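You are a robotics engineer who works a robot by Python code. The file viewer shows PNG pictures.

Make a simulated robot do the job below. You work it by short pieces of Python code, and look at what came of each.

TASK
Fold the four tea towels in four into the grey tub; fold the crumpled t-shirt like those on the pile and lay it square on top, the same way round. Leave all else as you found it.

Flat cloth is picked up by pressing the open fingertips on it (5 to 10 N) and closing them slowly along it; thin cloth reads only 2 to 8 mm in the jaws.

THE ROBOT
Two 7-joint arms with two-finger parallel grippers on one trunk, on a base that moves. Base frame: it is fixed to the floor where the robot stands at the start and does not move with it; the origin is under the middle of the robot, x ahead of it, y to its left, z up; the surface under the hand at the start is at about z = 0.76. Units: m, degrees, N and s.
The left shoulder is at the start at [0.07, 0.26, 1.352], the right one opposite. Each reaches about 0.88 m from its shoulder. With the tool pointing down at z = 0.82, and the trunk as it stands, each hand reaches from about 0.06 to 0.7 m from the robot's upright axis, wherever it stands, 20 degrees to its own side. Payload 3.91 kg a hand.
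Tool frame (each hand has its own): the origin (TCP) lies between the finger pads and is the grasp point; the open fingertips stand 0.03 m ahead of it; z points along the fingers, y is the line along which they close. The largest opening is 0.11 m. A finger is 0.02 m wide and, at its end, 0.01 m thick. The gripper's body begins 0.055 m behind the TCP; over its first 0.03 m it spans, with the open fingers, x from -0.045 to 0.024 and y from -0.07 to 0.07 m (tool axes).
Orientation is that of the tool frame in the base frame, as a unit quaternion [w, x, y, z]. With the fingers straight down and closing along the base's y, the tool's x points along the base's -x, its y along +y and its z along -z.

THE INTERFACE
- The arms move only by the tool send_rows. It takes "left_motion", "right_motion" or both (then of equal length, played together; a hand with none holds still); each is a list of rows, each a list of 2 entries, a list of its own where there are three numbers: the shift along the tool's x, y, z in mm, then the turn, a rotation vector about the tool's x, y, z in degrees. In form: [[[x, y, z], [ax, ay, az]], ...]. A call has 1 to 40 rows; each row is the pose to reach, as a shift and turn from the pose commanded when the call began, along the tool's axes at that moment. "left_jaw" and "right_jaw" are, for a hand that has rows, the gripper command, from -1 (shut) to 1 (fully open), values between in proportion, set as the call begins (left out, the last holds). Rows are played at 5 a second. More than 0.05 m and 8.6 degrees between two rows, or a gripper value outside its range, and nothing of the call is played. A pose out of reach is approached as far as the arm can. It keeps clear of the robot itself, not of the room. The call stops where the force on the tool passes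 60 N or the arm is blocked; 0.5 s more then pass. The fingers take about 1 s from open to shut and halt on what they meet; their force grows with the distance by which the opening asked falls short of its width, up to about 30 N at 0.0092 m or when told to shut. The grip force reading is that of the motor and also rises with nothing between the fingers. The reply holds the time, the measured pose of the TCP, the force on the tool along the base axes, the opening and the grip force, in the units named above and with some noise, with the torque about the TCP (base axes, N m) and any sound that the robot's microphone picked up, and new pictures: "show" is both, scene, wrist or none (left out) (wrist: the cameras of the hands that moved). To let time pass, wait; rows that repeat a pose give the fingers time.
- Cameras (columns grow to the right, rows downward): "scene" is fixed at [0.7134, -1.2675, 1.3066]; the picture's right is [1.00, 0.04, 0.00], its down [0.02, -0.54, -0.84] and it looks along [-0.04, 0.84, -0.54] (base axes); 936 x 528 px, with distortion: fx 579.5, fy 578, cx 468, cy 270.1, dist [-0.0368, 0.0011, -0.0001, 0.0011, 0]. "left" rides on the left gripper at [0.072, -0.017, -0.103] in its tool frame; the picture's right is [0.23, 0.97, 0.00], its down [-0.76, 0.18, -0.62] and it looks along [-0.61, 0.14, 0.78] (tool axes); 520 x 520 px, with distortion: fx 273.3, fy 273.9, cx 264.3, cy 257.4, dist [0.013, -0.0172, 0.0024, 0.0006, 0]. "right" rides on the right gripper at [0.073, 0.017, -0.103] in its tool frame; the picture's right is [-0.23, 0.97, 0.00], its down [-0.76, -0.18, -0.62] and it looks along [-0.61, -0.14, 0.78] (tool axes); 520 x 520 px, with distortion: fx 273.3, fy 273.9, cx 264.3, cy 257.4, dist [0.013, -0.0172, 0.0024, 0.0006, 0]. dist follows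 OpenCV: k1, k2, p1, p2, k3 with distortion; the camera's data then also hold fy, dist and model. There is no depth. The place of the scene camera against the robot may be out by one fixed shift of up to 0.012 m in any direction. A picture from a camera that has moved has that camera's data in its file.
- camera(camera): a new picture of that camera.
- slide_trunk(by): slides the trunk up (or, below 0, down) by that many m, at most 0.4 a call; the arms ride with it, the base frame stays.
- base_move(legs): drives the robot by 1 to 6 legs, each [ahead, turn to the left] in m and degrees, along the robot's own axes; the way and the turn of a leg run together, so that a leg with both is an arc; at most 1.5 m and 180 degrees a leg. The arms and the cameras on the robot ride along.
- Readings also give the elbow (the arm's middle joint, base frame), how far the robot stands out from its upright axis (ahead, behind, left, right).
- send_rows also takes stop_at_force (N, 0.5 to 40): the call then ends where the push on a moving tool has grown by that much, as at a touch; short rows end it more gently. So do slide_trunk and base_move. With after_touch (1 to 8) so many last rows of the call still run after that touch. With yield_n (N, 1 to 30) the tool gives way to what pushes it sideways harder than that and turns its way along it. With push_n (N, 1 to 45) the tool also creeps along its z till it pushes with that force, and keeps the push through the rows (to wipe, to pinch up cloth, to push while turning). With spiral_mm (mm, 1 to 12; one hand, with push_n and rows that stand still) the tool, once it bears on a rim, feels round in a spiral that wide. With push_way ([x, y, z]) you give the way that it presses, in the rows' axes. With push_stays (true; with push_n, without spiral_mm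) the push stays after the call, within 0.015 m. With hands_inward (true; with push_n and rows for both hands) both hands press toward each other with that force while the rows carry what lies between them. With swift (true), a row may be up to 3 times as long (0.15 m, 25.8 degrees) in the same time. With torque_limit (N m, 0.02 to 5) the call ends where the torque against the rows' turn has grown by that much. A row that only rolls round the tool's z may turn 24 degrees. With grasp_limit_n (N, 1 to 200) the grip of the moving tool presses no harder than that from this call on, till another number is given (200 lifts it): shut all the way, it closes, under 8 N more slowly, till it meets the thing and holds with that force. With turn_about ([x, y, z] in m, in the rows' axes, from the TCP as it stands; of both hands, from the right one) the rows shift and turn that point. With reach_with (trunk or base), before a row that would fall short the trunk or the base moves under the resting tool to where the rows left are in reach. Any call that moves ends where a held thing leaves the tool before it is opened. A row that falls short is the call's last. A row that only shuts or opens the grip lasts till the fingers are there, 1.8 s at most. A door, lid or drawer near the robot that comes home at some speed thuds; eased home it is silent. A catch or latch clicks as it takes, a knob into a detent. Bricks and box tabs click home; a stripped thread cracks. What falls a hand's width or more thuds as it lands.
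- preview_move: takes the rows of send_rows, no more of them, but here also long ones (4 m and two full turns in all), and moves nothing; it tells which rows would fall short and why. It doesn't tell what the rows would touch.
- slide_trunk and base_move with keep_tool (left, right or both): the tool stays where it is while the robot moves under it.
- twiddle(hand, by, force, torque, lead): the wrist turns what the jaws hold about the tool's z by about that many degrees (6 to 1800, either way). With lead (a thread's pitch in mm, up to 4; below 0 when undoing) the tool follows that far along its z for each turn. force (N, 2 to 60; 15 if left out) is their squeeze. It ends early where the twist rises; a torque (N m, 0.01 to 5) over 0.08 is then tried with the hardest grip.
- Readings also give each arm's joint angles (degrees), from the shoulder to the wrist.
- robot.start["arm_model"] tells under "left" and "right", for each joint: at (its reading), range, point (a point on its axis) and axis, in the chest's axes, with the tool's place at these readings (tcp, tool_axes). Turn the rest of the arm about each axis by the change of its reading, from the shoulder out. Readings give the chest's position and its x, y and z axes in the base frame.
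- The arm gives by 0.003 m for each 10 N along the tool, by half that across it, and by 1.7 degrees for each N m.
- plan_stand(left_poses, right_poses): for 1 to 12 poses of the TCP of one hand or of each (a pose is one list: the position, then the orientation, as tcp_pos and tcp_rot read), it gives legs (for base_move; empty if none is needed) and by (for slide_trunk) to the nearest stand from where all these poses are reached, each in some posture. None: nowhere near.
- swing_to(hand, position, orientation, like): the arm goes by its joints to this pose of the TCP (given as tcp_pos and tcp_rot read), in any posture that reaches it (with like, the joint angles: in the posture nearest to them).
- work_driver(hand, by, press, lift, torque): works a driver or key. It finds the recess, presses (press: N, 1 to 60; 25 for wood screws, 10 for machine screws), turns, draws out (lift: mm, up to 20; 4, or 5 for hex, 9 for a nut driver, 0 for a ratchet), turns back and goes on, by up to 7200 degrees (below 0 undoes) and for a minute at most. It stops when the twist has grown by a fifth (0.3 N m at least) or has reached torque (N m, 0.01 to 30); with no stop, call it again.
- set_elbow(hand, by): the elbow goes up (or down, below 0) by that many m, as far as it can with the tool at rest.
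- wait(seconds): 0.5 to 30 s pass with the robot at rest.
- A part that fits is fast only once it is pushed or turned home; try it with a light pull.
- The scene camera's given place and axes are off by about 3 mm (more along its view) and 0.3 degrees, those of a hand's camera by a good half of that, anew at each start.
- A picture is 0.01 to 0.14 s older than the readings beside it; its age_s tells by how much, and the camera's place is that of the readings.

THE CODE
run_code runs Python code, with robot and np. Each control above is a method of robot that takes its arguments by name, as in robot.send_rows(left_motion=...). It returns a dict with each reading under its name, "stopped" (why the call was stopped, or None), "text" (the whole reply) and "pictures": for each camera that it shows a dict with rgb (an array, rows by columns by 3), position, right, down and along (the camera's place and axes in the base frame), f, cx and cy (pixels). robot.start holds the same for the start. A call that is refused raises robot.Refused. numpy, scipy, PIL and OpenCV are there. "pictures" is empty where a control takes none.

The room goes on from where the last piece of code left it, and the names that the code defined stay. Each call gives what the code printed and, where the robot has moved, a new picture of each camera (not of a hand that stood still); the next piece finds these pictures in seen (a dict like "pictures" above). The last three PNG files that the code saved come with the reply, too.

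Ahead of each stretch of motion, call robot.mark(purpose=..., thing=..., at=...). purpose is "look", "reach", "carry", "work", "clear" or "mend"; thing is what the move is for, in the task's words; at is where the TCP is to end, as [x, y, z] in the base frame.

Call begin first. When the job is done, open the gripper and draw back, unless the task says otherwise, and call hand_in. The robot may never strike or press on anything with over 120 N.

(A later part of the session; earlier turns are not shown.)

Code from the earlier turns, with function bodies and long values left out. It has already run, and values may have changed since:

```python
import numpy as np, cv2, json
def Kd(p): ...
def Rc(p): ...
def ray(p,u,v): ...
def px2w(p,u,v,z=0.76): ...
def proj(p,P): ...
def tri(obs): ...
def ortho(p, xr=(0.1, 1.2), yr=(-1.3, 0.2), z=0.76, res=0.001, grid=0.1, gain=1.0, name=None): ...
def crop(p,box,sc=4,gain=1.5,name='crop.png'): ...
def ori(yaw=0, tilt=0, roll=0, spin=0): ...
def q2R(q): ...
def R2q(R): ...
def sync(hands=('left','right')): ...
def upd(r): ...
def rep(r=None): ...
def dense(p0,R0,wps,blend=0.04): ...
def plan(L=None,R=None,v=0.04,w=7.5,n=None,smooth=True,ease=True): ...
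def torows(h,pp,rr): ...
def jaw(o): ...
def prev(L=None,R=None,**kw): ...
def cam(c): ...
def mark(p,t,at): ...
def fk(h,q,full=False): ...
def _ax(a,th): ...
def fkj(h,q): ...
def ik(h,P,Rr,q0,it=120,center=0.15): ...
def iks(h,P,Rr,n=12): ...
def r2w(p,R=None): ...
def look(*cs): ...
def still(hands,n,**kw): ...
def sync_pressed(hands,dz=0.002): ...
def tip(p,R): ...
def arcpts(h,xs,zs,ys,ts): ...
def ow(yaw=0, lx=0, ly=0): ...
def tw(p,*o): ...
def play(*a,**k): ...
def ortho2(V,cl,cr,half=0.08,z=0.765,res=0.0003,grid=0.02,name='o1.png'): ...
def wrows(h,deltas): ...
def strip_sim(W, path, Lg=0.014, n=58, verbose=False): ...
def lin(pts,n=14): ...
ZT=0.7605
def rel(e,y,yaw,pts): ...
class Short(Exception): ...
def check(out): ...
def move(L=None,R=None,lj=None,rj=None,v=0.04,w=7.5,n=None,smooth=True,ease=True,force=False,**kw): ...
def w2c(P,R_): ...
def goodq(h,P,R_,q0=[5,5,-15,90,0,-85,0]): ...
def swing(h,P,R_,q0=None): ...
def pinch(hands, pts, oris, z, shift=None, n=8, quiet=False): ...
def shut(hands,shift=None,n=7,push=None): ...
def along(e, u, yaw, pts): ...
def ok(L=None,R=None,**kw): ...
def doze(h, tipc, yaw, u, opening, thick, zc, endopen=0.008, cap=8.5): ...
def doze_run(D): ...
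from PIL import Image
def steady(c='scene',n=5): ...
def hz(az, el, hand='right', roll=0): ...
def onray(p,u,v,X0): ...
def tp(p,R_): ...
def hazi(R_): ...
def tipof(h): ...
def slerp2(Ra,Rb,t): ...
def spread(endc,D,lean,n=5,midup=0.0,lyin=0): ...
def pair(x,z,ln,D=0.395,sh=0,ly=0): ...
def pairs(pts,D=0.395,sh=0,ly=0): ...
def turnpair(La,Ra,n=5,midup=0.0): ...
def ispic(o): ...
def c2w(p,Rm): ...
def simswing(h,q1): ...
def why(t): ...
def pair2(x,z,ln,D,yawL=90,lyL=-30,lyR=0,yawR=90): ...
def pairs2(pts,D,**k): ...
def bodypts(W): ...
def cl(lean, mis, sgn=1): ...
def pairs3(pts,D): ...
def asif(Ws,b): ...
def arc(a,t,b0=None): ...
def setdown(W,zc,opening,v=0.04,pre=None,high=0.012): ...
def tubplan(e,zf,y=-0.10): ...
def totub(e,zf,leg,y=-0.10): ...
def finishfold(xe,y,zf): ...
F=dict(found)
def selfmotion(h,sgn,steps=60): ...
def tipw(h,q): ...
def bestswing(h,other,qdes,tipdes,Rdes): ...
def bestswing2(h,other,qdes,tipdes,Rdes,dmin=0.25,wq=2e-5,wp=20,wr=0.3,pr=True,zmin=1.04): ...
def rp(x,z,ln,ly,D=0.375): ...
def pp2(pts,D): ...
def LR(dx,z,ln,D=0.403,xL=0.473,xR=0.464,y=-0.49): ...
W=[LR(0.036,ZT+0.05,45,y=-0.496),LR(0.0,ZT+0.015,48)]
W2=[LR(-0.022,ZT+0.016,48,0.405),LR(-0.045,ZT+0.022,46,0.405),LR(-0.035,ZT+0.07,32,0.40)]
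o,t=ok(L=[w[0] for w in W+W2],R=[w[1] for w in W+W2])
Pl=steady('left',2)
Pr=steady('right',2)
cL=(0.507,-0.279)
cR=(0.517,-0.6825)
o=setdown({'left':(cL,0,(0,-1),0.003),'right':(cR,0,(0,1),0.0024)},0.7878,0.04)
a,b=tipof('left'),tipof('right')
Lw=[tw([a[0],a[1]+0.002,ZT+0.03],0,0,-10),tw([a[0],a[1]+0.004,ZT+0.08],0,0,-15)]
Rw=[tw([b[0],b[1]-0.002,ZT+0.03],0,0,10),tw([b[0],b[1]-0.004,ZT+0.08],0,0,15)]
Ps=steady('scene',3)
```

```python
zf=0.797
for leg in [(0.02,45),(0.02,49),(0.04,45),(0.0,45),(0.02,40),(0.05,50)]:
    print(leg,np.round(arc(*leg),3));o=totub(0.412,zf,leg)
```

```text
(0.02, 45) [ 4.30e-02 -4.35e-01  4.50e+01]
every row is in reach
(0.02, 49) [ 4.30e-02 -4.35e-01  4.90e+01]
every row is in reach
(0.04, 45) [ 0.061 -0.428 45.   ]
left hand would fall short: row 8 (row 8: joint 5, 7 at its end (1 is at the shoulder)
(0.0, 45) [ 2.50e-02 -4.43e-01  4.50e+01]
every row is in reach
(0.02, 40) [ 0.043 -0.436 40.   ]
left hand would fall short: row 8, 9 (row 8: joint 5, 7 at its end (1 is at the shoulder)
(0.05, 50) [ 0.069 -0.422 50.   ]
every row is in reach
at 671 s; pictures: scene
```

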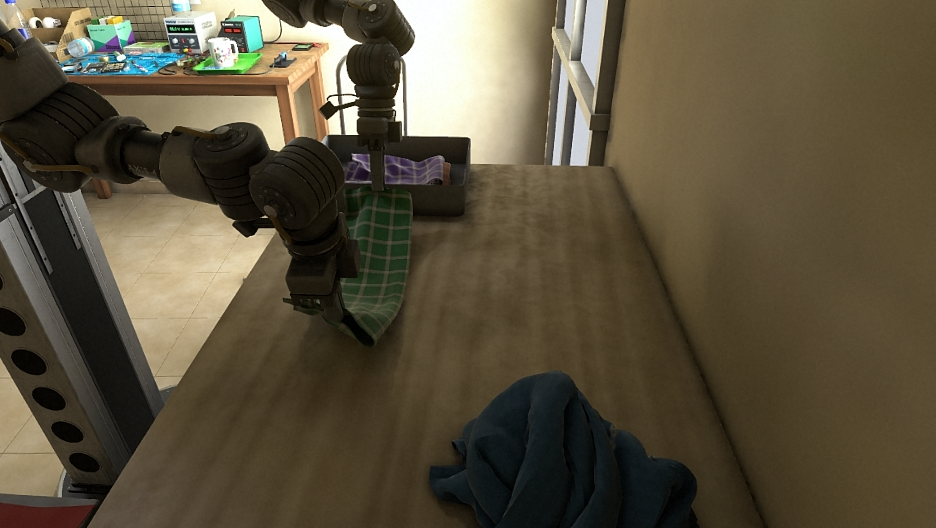

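```python
leg=(0.02,49);e=0.414;o,Lw,Rw,L,R,L2,R2=totub(e,zf,leg)
assert o
mark('carry','green tea towel',L[-1][0])
move(L=Lw,R=Rw,v=0.035,quiet=True)
r=upd(robot.base_move(legs=[list(leg)]));sync();print(r['stopped'],r['robot x, y, heading'],tipof('left'),tipof('right'),r['left_opening'],r['right_opening'])
Ps=steady('scene',1);crop(Ps,(240,20,560,240),3,2.0,'c.png')
assert r['stopped'] is None and r['left_opening']>0.0015 and r['right_opening']>0.0015
move(L=L[1:],R=R[1:],v=0.025)
Pl=steady('left',2)
ortho(Pl,xr=(0.34,0.60),yr=(-0.23,0.03),z=zf+0.003,res=0.0004,grid=0.02,gain=1.6,name='a.png')
Ps=steady('scene',2);crop(Ps,(280,40,540,230),4,2.0,'b.png');
```

```text
every row is in reach
None [0.0402, -0.4307, 48.7] [ 0.39040594 -0.09876017  0.93549378] [ 0.75037455 -0.09914193  0.991017  ] 0.0029 0.0025
t 678.6 stopped None base [0.0402, -0.4307, 48.7] chest z 1.4237
  left [ 0.4219 -0.1     0.8366] z [ 0.34  0.01 -0.94] F [-0.5, 0.6, 0.3] open 0.0029 g 5.6 q [34.4, -3.9, -59.7, 54.8, -36.7, -49.1, 135.2] el [0.078, -0.073, 1.123]
  right [ 0.6899 -0.1038  1.0266] z [ 0.14  0.09 -0.99] F [-0.4, 0.0, 0.0] open 0.0025 g 10.3 q [40.3, 1.8, -0.5, 66.4, -7.1, -97.7, -34.9] el [0.468, -0.355, 1.155]
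at 679 s; pictures: scene, right, left, c.png, a.png, b.png
```

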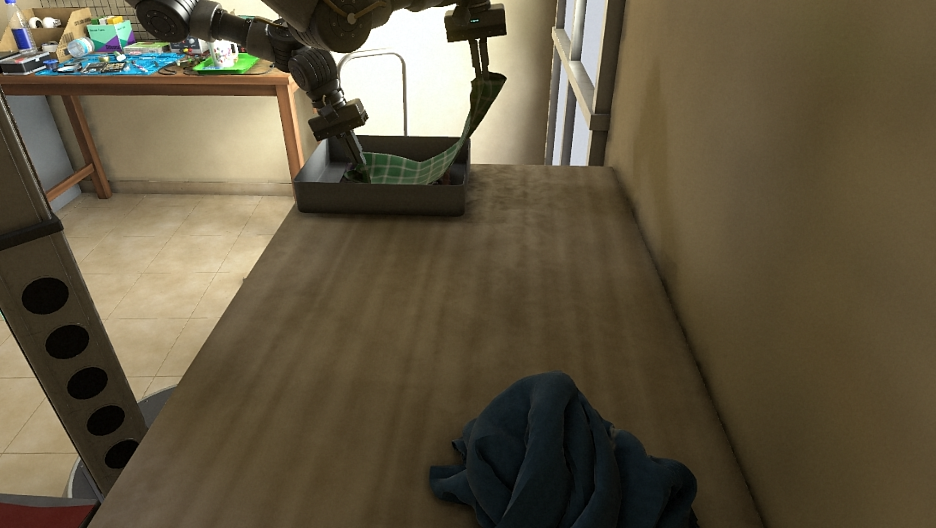

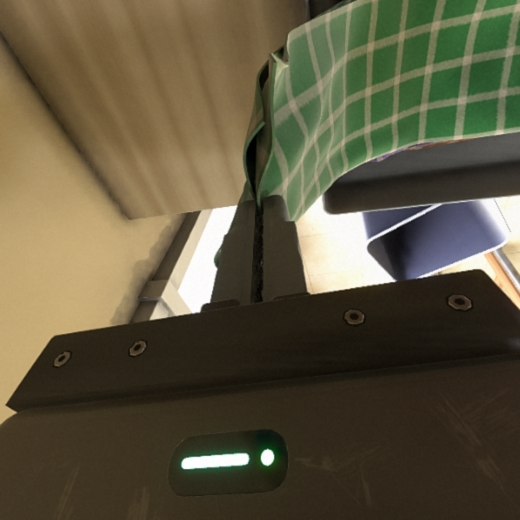

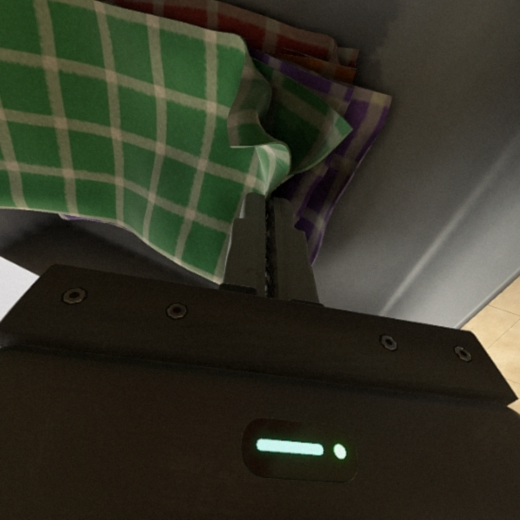

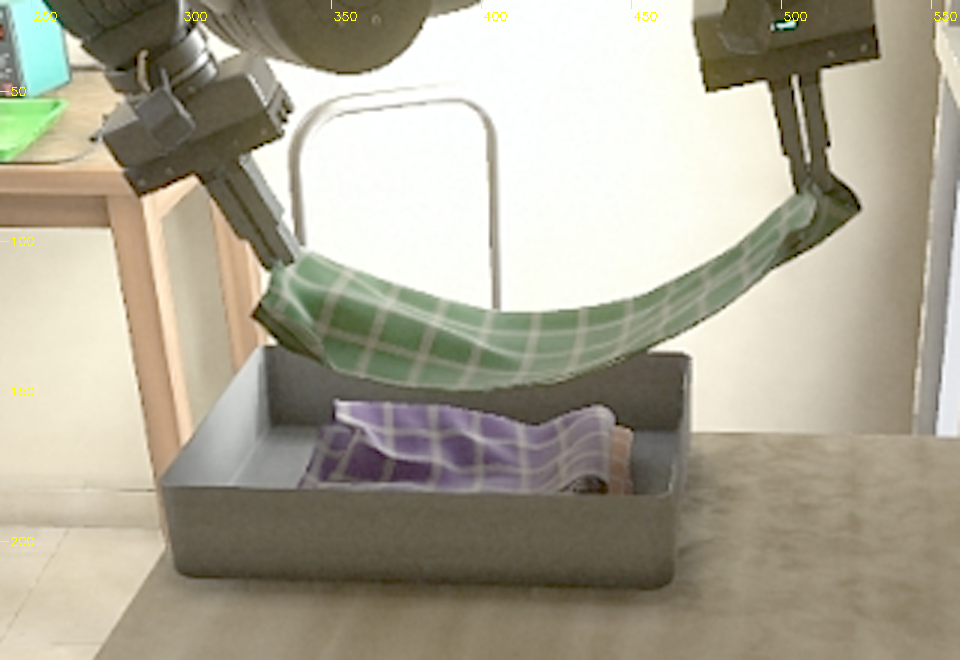

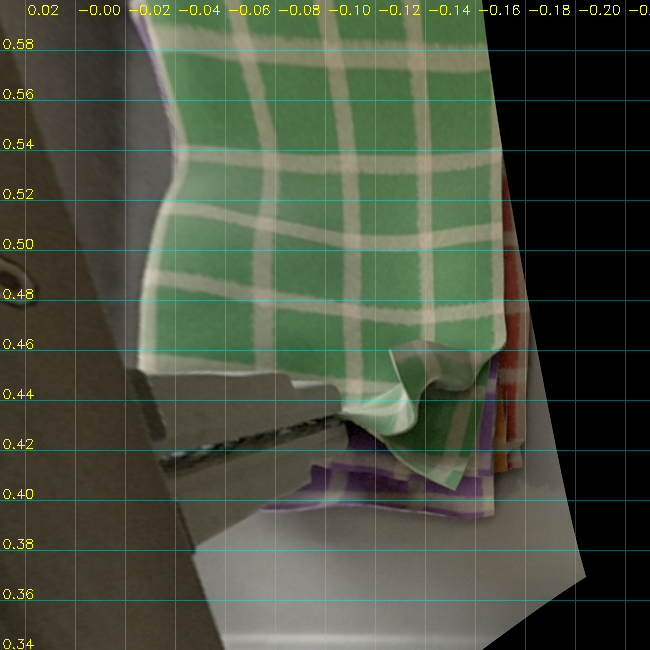

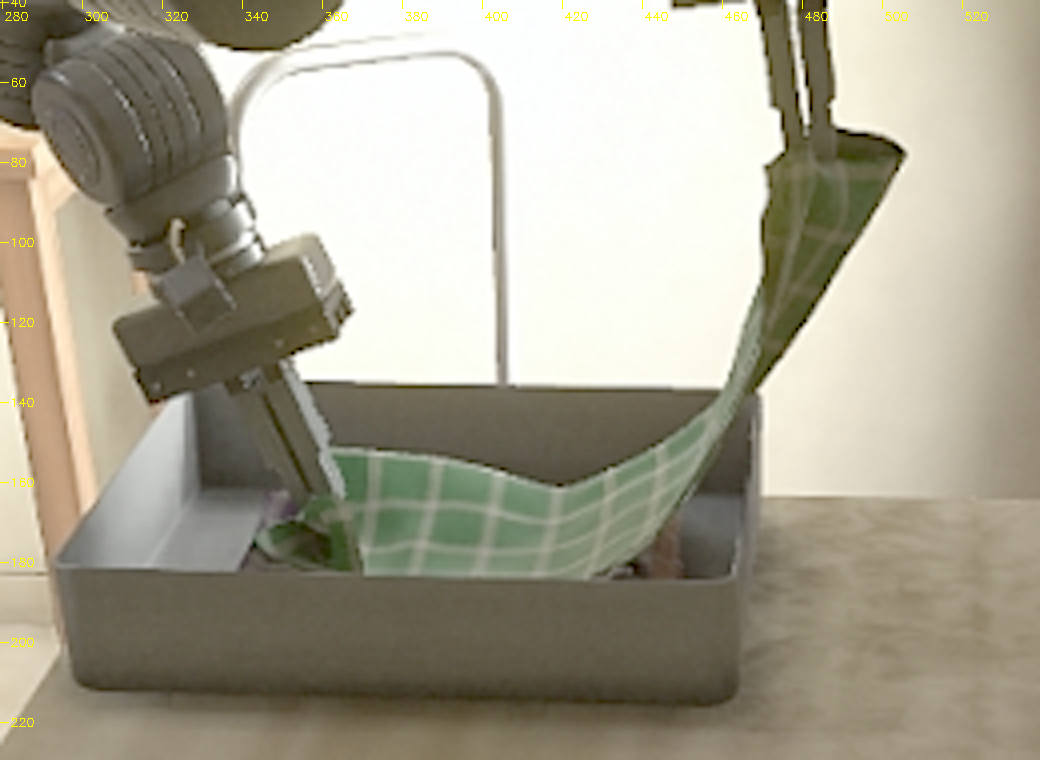

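```python
mark('clear','green tea towel',[0.41,-0.10,0.875])
still(('left',),2,left_jaw=jaw(0.016))
move(L=[tw([e-0.005,-0.098,zf+0.035],90,20),tw([e-0.005,-0.10,zf+0.06],90,18)],v=0.025)
Pl=steady('left',3)
ortho(Pl,xr=(0.36,0.56),yr=(-0.21,-0.01),z=zf+0.008,res=0.00025,grid=0.02,gain=1.8,name='a.png')
Ps=steady('scene',4);crop(Ps,(320,110,420,200),9,2.0,'b.png');
```

```text
t 680.8 stopped None base [0.0402, -0.4307, 48.7] chest z 1.4239
  left [ 0.3993 -0.0995  0.8857] z [ 0.31  0.   -0.95] F [-0.4, 0.8, 0.0] open 0.016 g 0.0 q [32.7, -1.2, -51.8, 68.4, -53.1, -60.0, 145.7] el [0.06, -0.063, 1.116]
  right [ 0.6896 -0.1034  1.0268] z [ 0.14  0.09 -0.99] F [-0.5, 0.2, 0.2] open 0.0025 g 10.2 q [40.4, 1.8, -0.3, 66.2, -7.1, -97.7, -35.0] el [0.468, -0.354, 1.156]
at 681 s; pictures: scene, left, a.png, b.png
```

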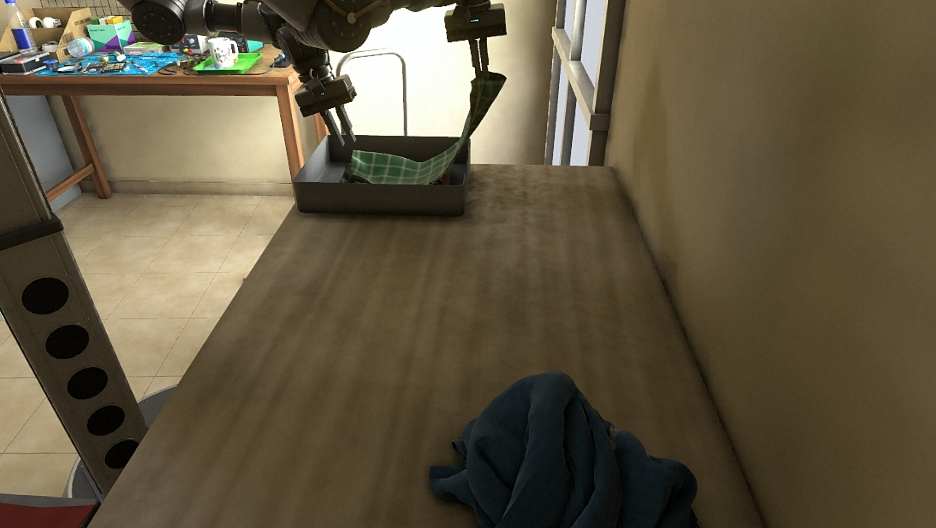

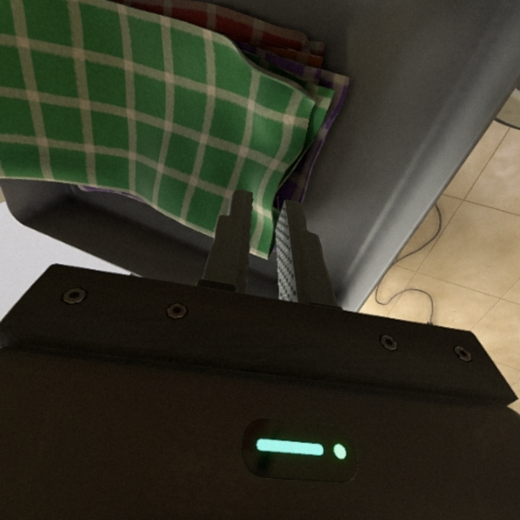

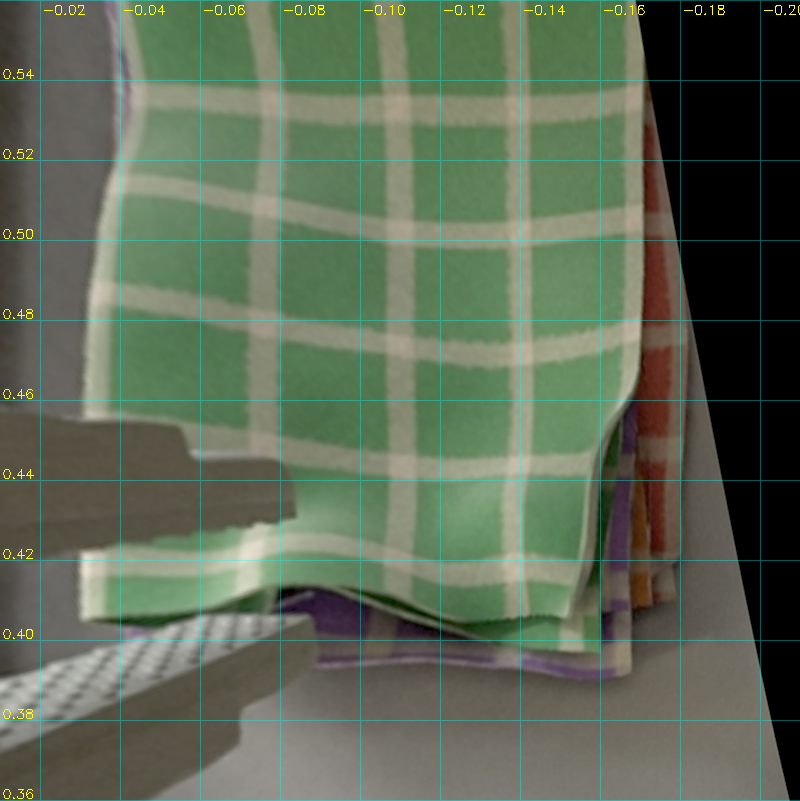

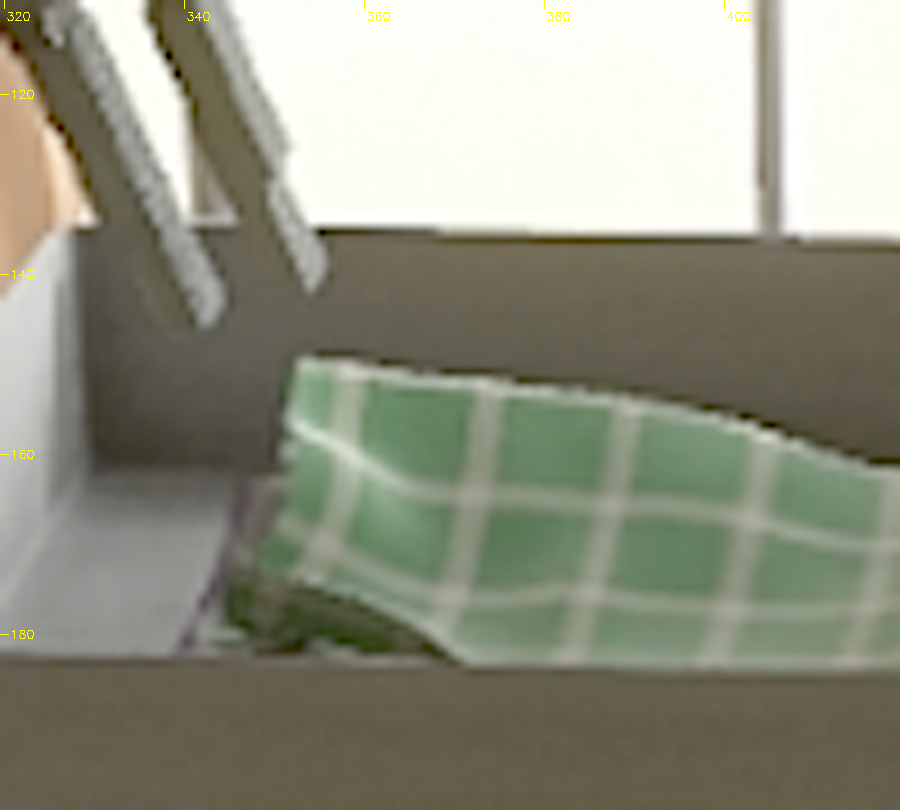

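```python
e=0.408;zf=0.802
Rw=[tw([e+0.25,-0.10,zf+0.175],90,18),tw([e+0.165,-0.10,zf+0.14],90,32),tw([e+0.10,-0.10,zf+0.088],90,44)]
Lw=[tw([0.385,-0.08,0.905],85,18,10),tw([0.30,-0.035,0.92],80,14,16),tw([0.245,-0.01,0.925],75,10,20)]
xe=0.42;Rf=[tw([xe+0.047,-0.1,zf+0.058],90,38),tw([xe+0.016,-0.1,zf+0.034],90,29),tw([xe,-0.1,zf+0.021],90,23),tw([xe-0.034,-0.108,zf+0.02],90,4)]
print(why(ok(L=Lw+Lw[-1:]*4,R=Rw+Rf)[1]))
mark('work','green tea towel',Rw[-1][0])
move(L=Lw,R=Rw,v=0.025)
Pr=steady('right',2)
ortho(Pr,xr=(0.34,0.68),yr=(-0.23,0.03),z=zf+0.005,res=0.0004,grid=0.02,gain=1.6,name='a.png')
Ps=steady('scene',2);crop(Ps,(280,40,540,230),4,2.0,'b.png');
```

```text
every row is in reach
t 683.6 stopped None base [0.0402, -0.4307, 48.7] chest z 1.4237
  left [ 0.2397 -0.02    0.953 ] z [ 0.17  0.34 -0.93] F [-0.5, 0.1, -0.3] open 0.016 g 0.0 q [7.5, -1.5, -16.1, 106.1, -67.7, -101.5, 107.8] el [-0.043, -0.16, 1.053]
  right [ 0.4873 -0.1002  0.9121] z [ 0.7   0.   -0.72] F [-0.1, 0.2, 0.2] open 0.0025 g 9.4 q [38.7, 7.9, -80.0, 73.5, 8.4, -97.9, 18.9] el [0.458, -0.382, 1.131]
at 684 s; pictures: scene, right, left, a.png, b.png
```

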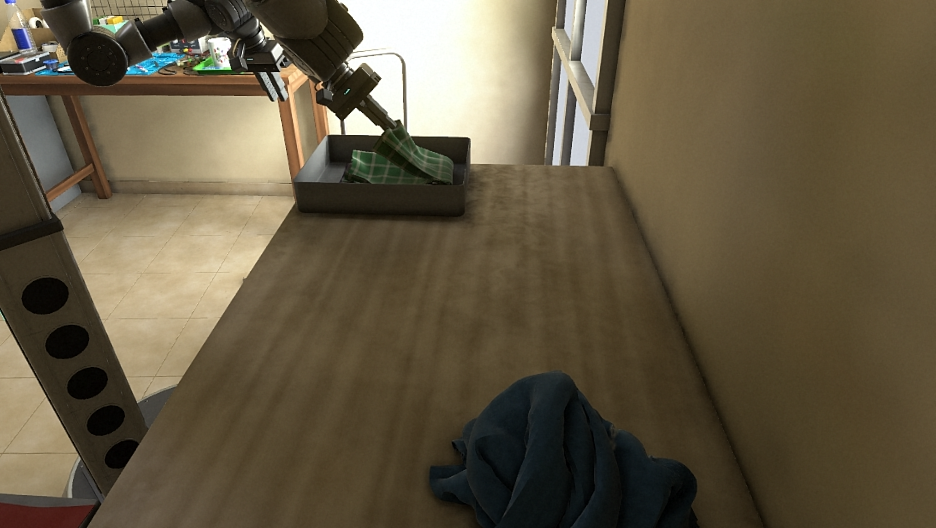

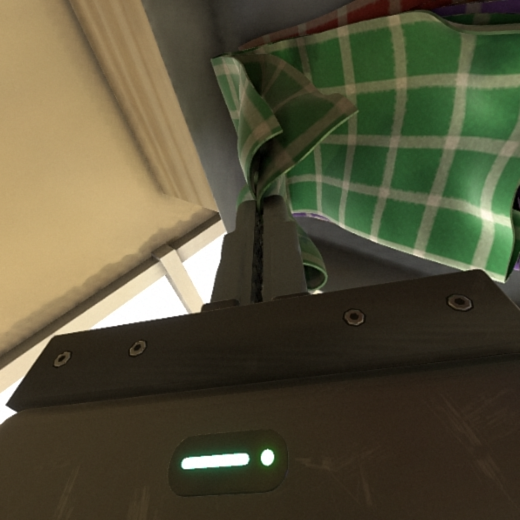

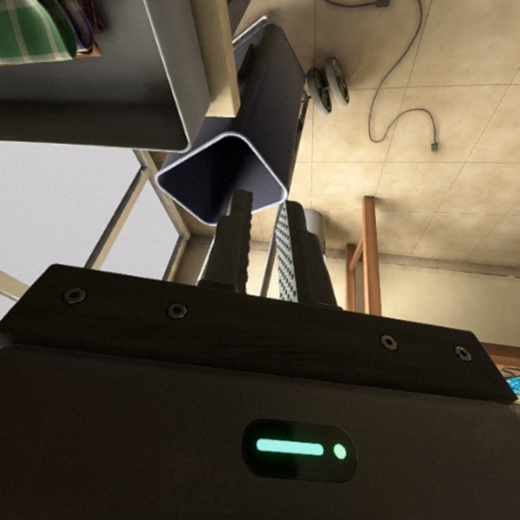

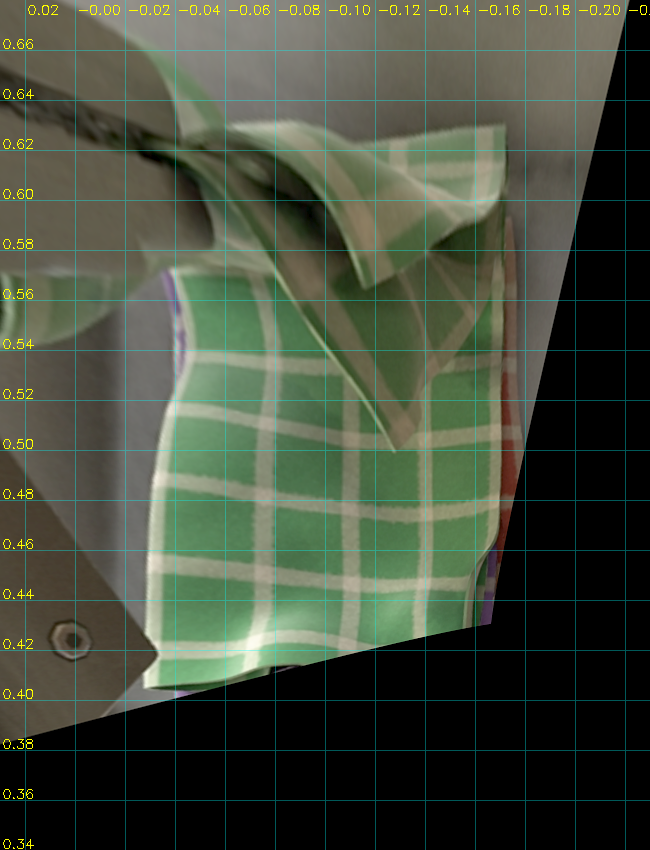

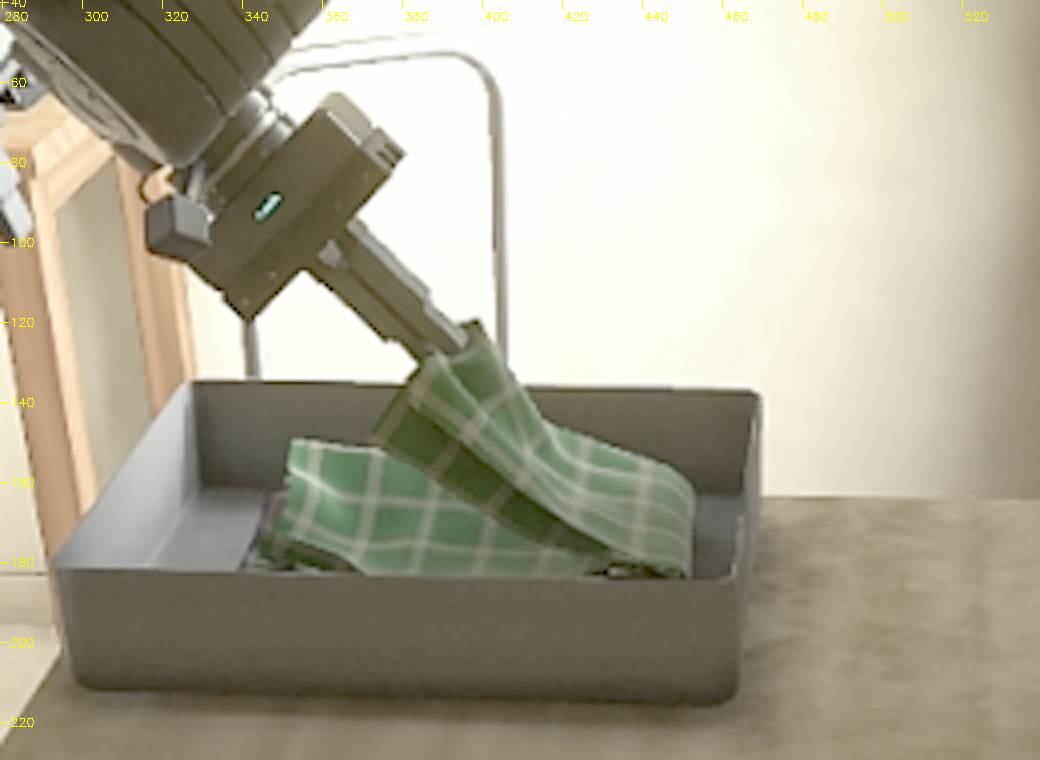

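```python
mark('work','green tea towel',[0.42,-0.102,0.85])
finishfold(0.42,-0.102,0.802)
```

```text
[array([ 0.36 , -0.057,  0.884]), array([ 0.334, -0.057,  0.876]), array([ 0.322, -0.057,  0.874])]
t 693.6 stopped None base [0.0402, -0.4307, 48.7] chest z 1.4237
  left [ 0.2402 -0.0205  0.953 ] z [ 0.17  0.34 -0.93] F [-0.5, 0.1, -0.2] open 0.016 g 0.0 q [7.6, -1.5, -16.1, 106.0, -67.7, -101.5, 107.9] el [-0.043, -0.16, 1.053]
  right [ 0.4554 -0.1543  0.9289] z [ 0.17  0.14 -0.98] F [-0.3, 0.1, 0.3] open 0.0184 g 0.1 q [10.8, 2.4, -25.2, 97.8, -6.5, -96.2, -9.6] el [0.35, -0.477, 1.057]
at 694 s; pictures: scene, right, b.png, a.png
```

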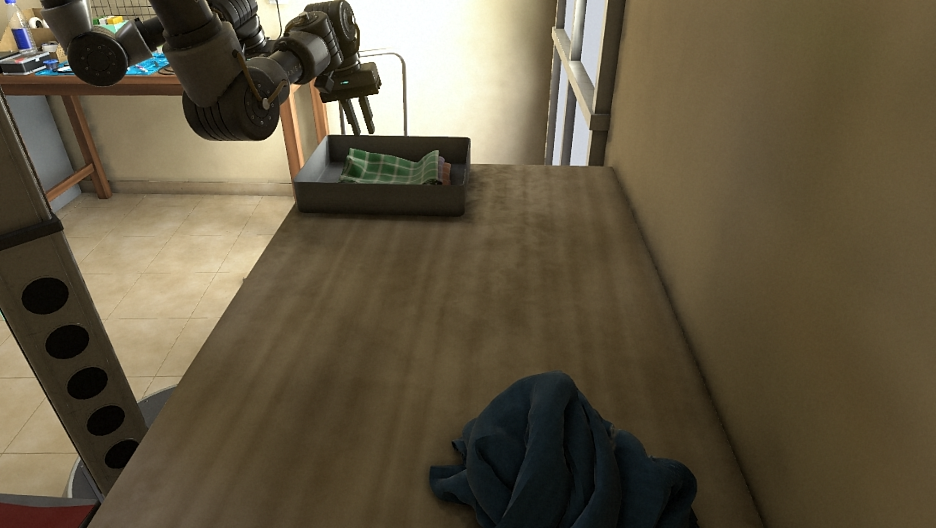

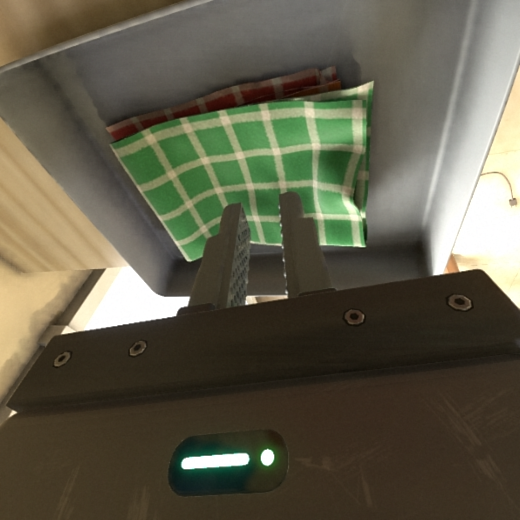

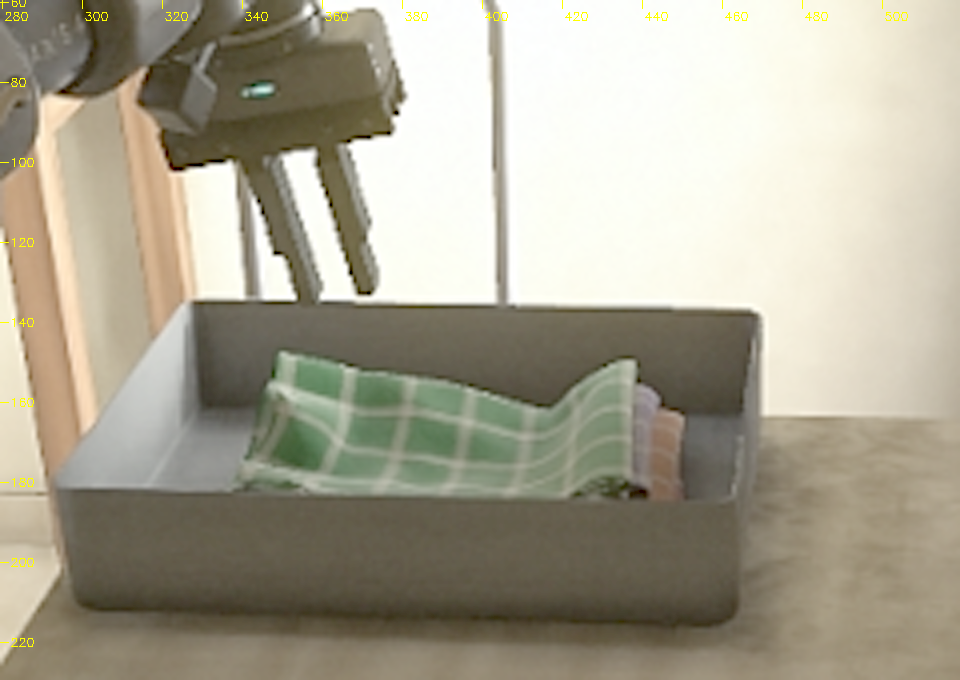

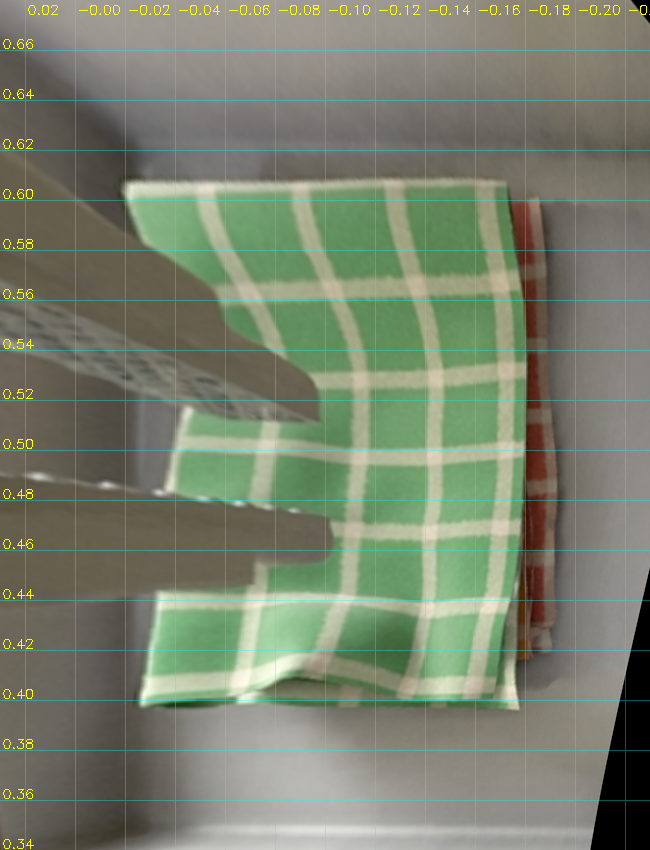

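```python
for nm,p in F.items():
    if isinstance(p,dict) and 'position' in p and p['rgb'].shape[1]==520:
        out=[]
        for X_ in ([0.8,-0.88,0.8],[0.53,-1.165,0.8]):
            uv=proj(p,np.array([X_]))[0];d=np.array(X_)-p['position']
            out.append(uv.round() if d@p['along']>0 and 0<uv[0]<520 and 0<uv[1]<290 else None)
        if any(o is not None for o in out): print(nm,out,np.round(p['position'],2))
ortho(F['P8.right'],xr=(0.3,0.78),yr=(-1.38,-0.95),z=0.80,res=0.0005,grid=0.05,gain=1.8,name='a.png')
crop(F['G1.right'],(0,60,230,300),4,2.0,'b.png')
Ps=steady('scene',8);crop(Ps,(410,355,720,528),3,2.2,'c.png');
```

```text
seen.right [array([ 8., 77.]), None] [ 0.32 -0.84  0.94]
P.left [array([161., 257.]), array([ 10., 224.])] [ 0.49 -0.39  1.42]
P.right [array([16., 20.]), None] [ 0.38 -0.8   0.92]
P3.left [array([137., 198.]), None] [ 0.35 -0.15  1.16]
P4.left [array([383., 249.]), array([275., 248.])] [ 0.07 -0.24  1.16]
P5.left [array([384., 248.]), array([276., 247.])] [ 0.07 -0.25  1.16]
P6.left [array([162., 221.]), array([ 42., 198.])] [ 0.25 -0.05  1.16]
P7.left [array([172., 242.]), array([ 77., 224.])] [0.06 0.12 1.16]
P8.right [array([384., 177.]), array([206., 175.])] [ 0.2  -0.86  1.15]
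P8.left [array([170., 159.]), None] [ 0.34 -0.52  1.16]
P9.right [array([148.,  74.]), None] [ 0.58 -0.73  1.15]
V.right [array([ 8., 77.]), None] [ 0.32 -0.84  0.94]
G1.right [array([107., 218.]), None] [ 0.54 -0.73  1.02]
at 694 s; pictures: a.png, b.png, c.png
```

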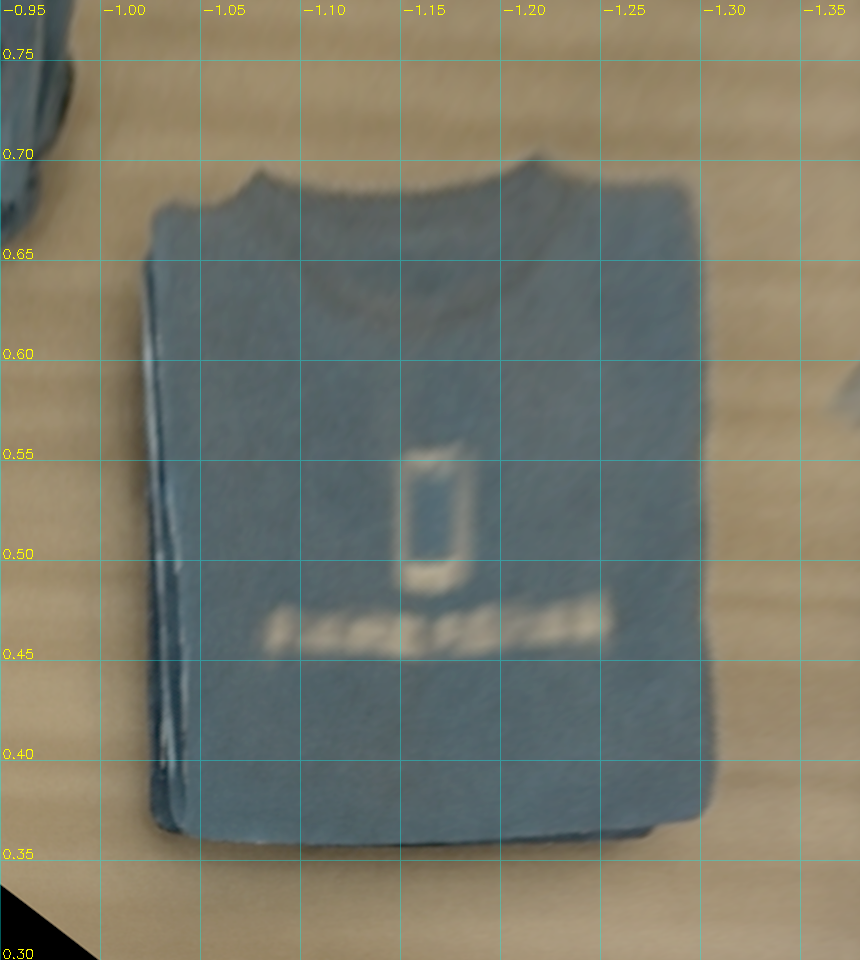

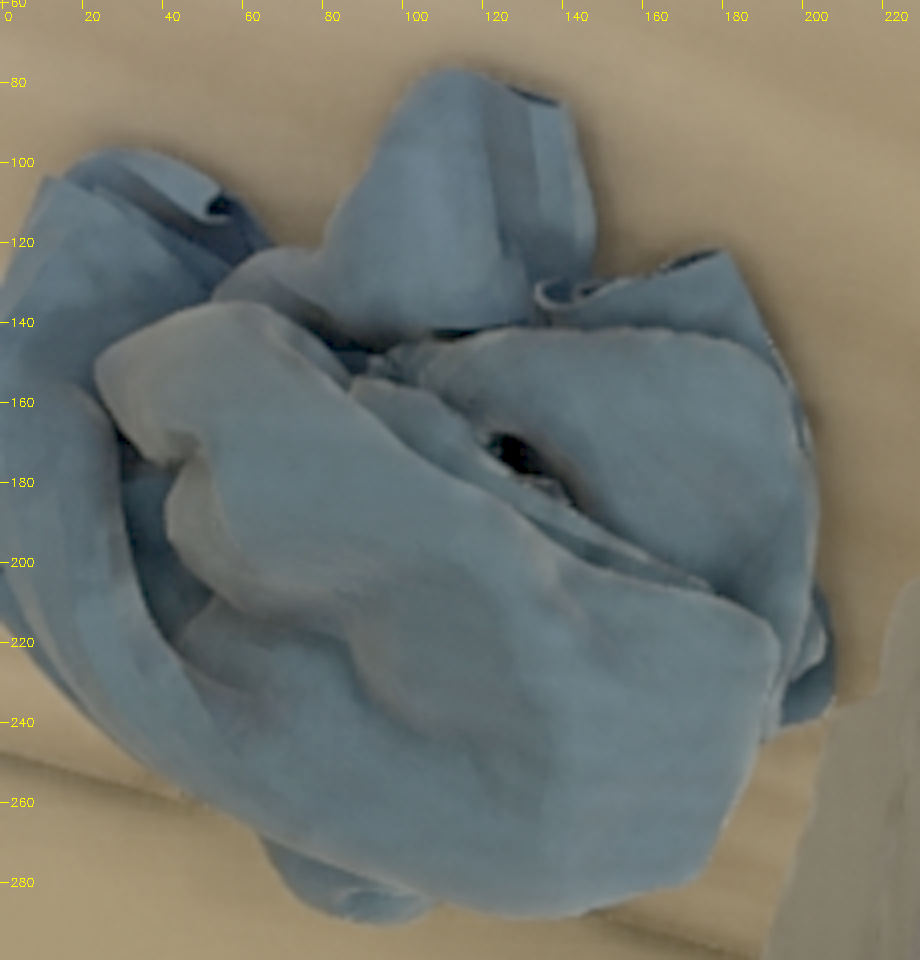

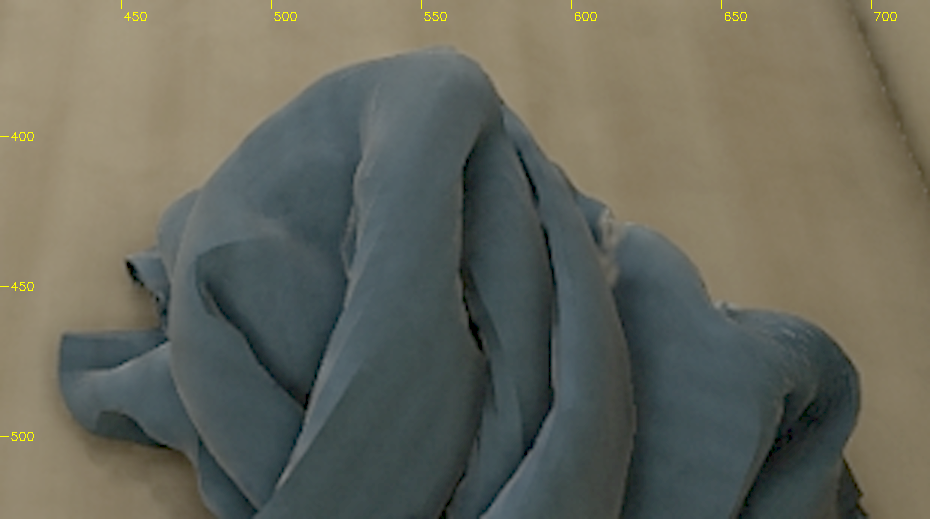

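```python
ims=[]
for nm in ('P5.left','P8.right'):
    p=F[nm];im=p['rgb'].copy();uv=proj(p,np.array([[0.7134,-1.2675,1.3066]]))[0];print(uv);cv2.circle(im,(int(uv[0]),int(uv[1])),6,(255,0,0),1)
    im=cv2.rotate(im,cv2.ROTATE_180);ims.append((255*(cv2.resize(im[120:],None,fx=2,fy=2,interpolation=cv2.INTER_CUBIC)/255.)**(1/1.6)).astype(np.uint8))
Image.fromarray(ims[0]).save('a.png');Image.fromarray(ims[1]).save('b.png')
crop(F['P8.right'],(100,90,300,240),5,2.0,'c.png');
```

```text
[288.22481721 384.35546202]
[245.67866838 444.78676855]
at 694 s; pictures: a.png, b.png, c.png
```

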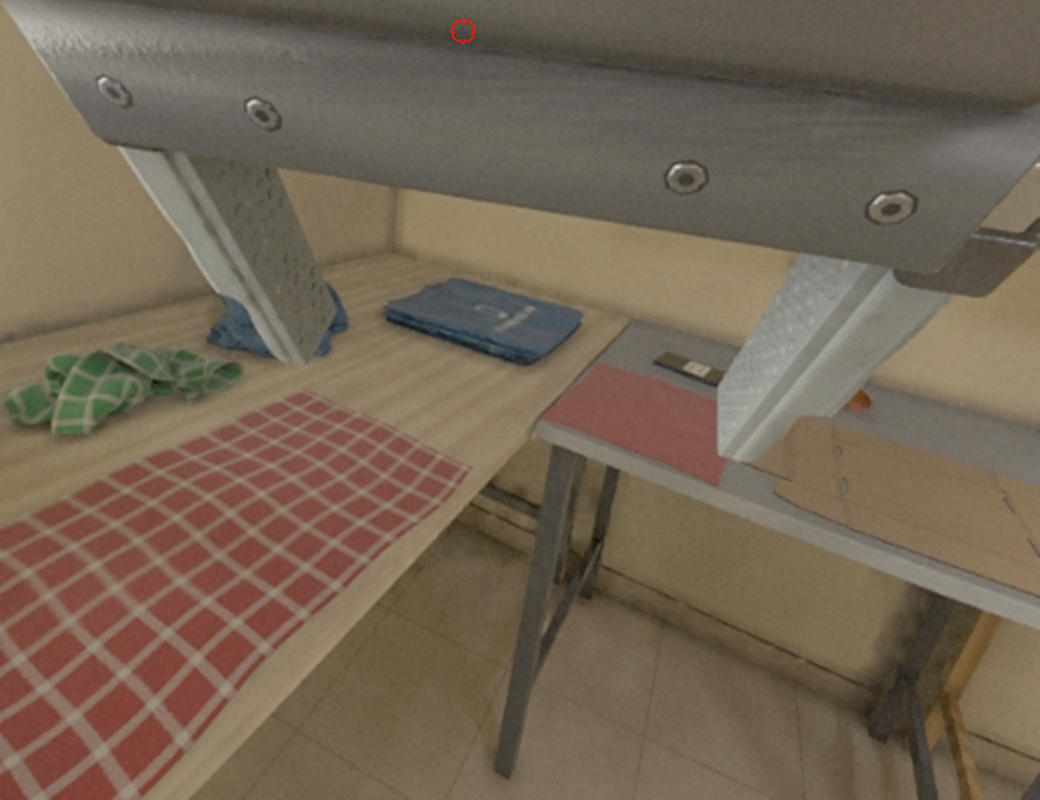

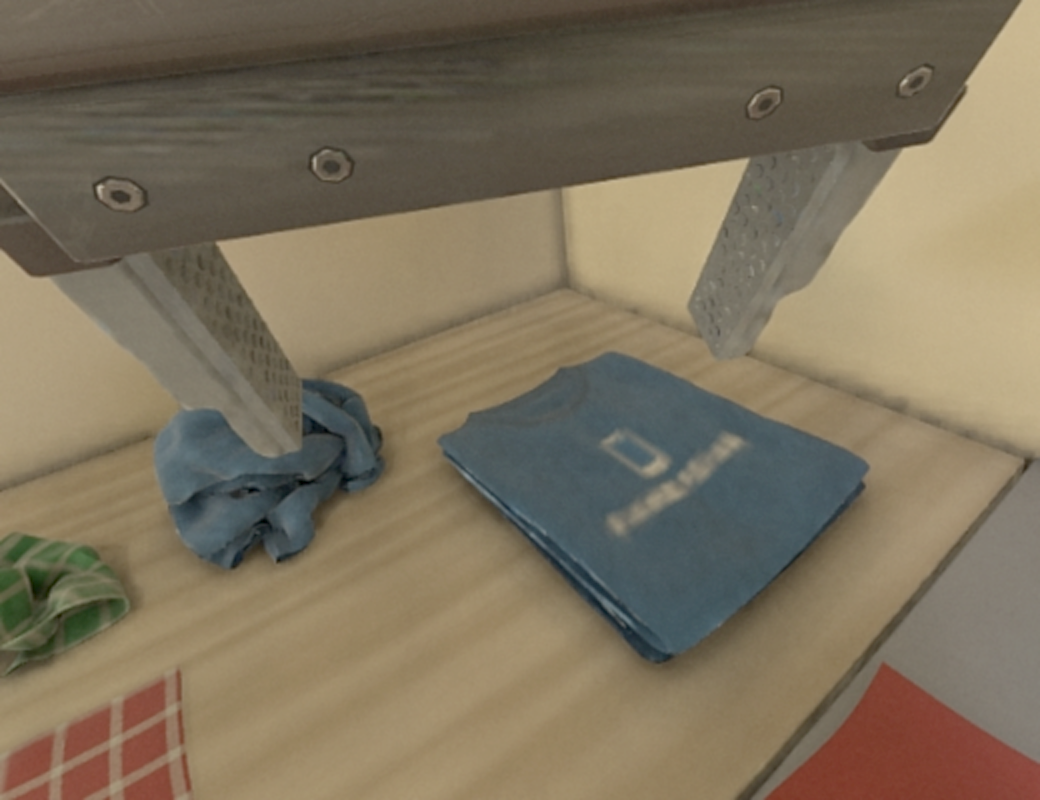

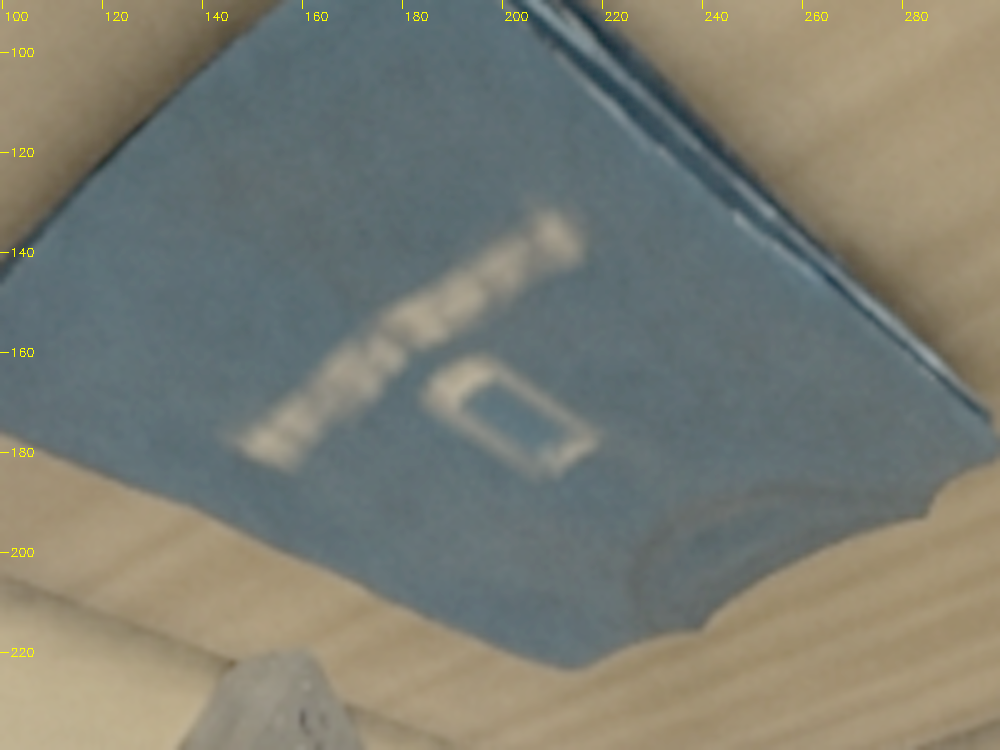

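```python
legs=[[0,-96],[0.21,14]]
b=arc(*legs[0]);b=arc(*legs[1],b0=b);print(b)
mark('reach','crumpled t-shirt',[0.54,-0.92,0.93])
r=upd(robot.base_move(legs=legs));sync();rep()
Pl=steady('left',5);Pr=steady('right',5);Ps=steady('scene',6);F['T1.left']=Pl;F['T1.right']=Pr;F['T1.scene']=Ps
crop(Pl,(0,0,300,300),3,2.0,'a.png');crop(Pr,(150,60,520,300),3,2.0,'b.png');
```

```text
[np.float64(0.1999622141547927), np.float64(-0.5661882105941279), -33.3]
t 699.5 stopped None base [0.2027, -0.5693, -33.7] chest z 1.4237
  left [ 0.631  -0.7115  0.9544] z [ 0.36 -0.12 -0.92] F [0.1, 0.4, -0.3] open 0.016 g 0.0 q [7.6, -1.5, -16.2, 106.0, -67.5, -101.5, 107.9] el [0.458, -0.45, 1.053]
  right [ 0.526  -0.9416  0.9304] z [ 0.16 -0.16 -0.97] F [-0.3, 0.4, 0.3] open 0.0184 g 0.0 q [10.8, 2.5, -25.4, 97.9, -6.5, -96.3, -9.4] el [0.194, -0.881, 1.057]
at 699 s; pictures: scene, right, left, a.png, b.png
```

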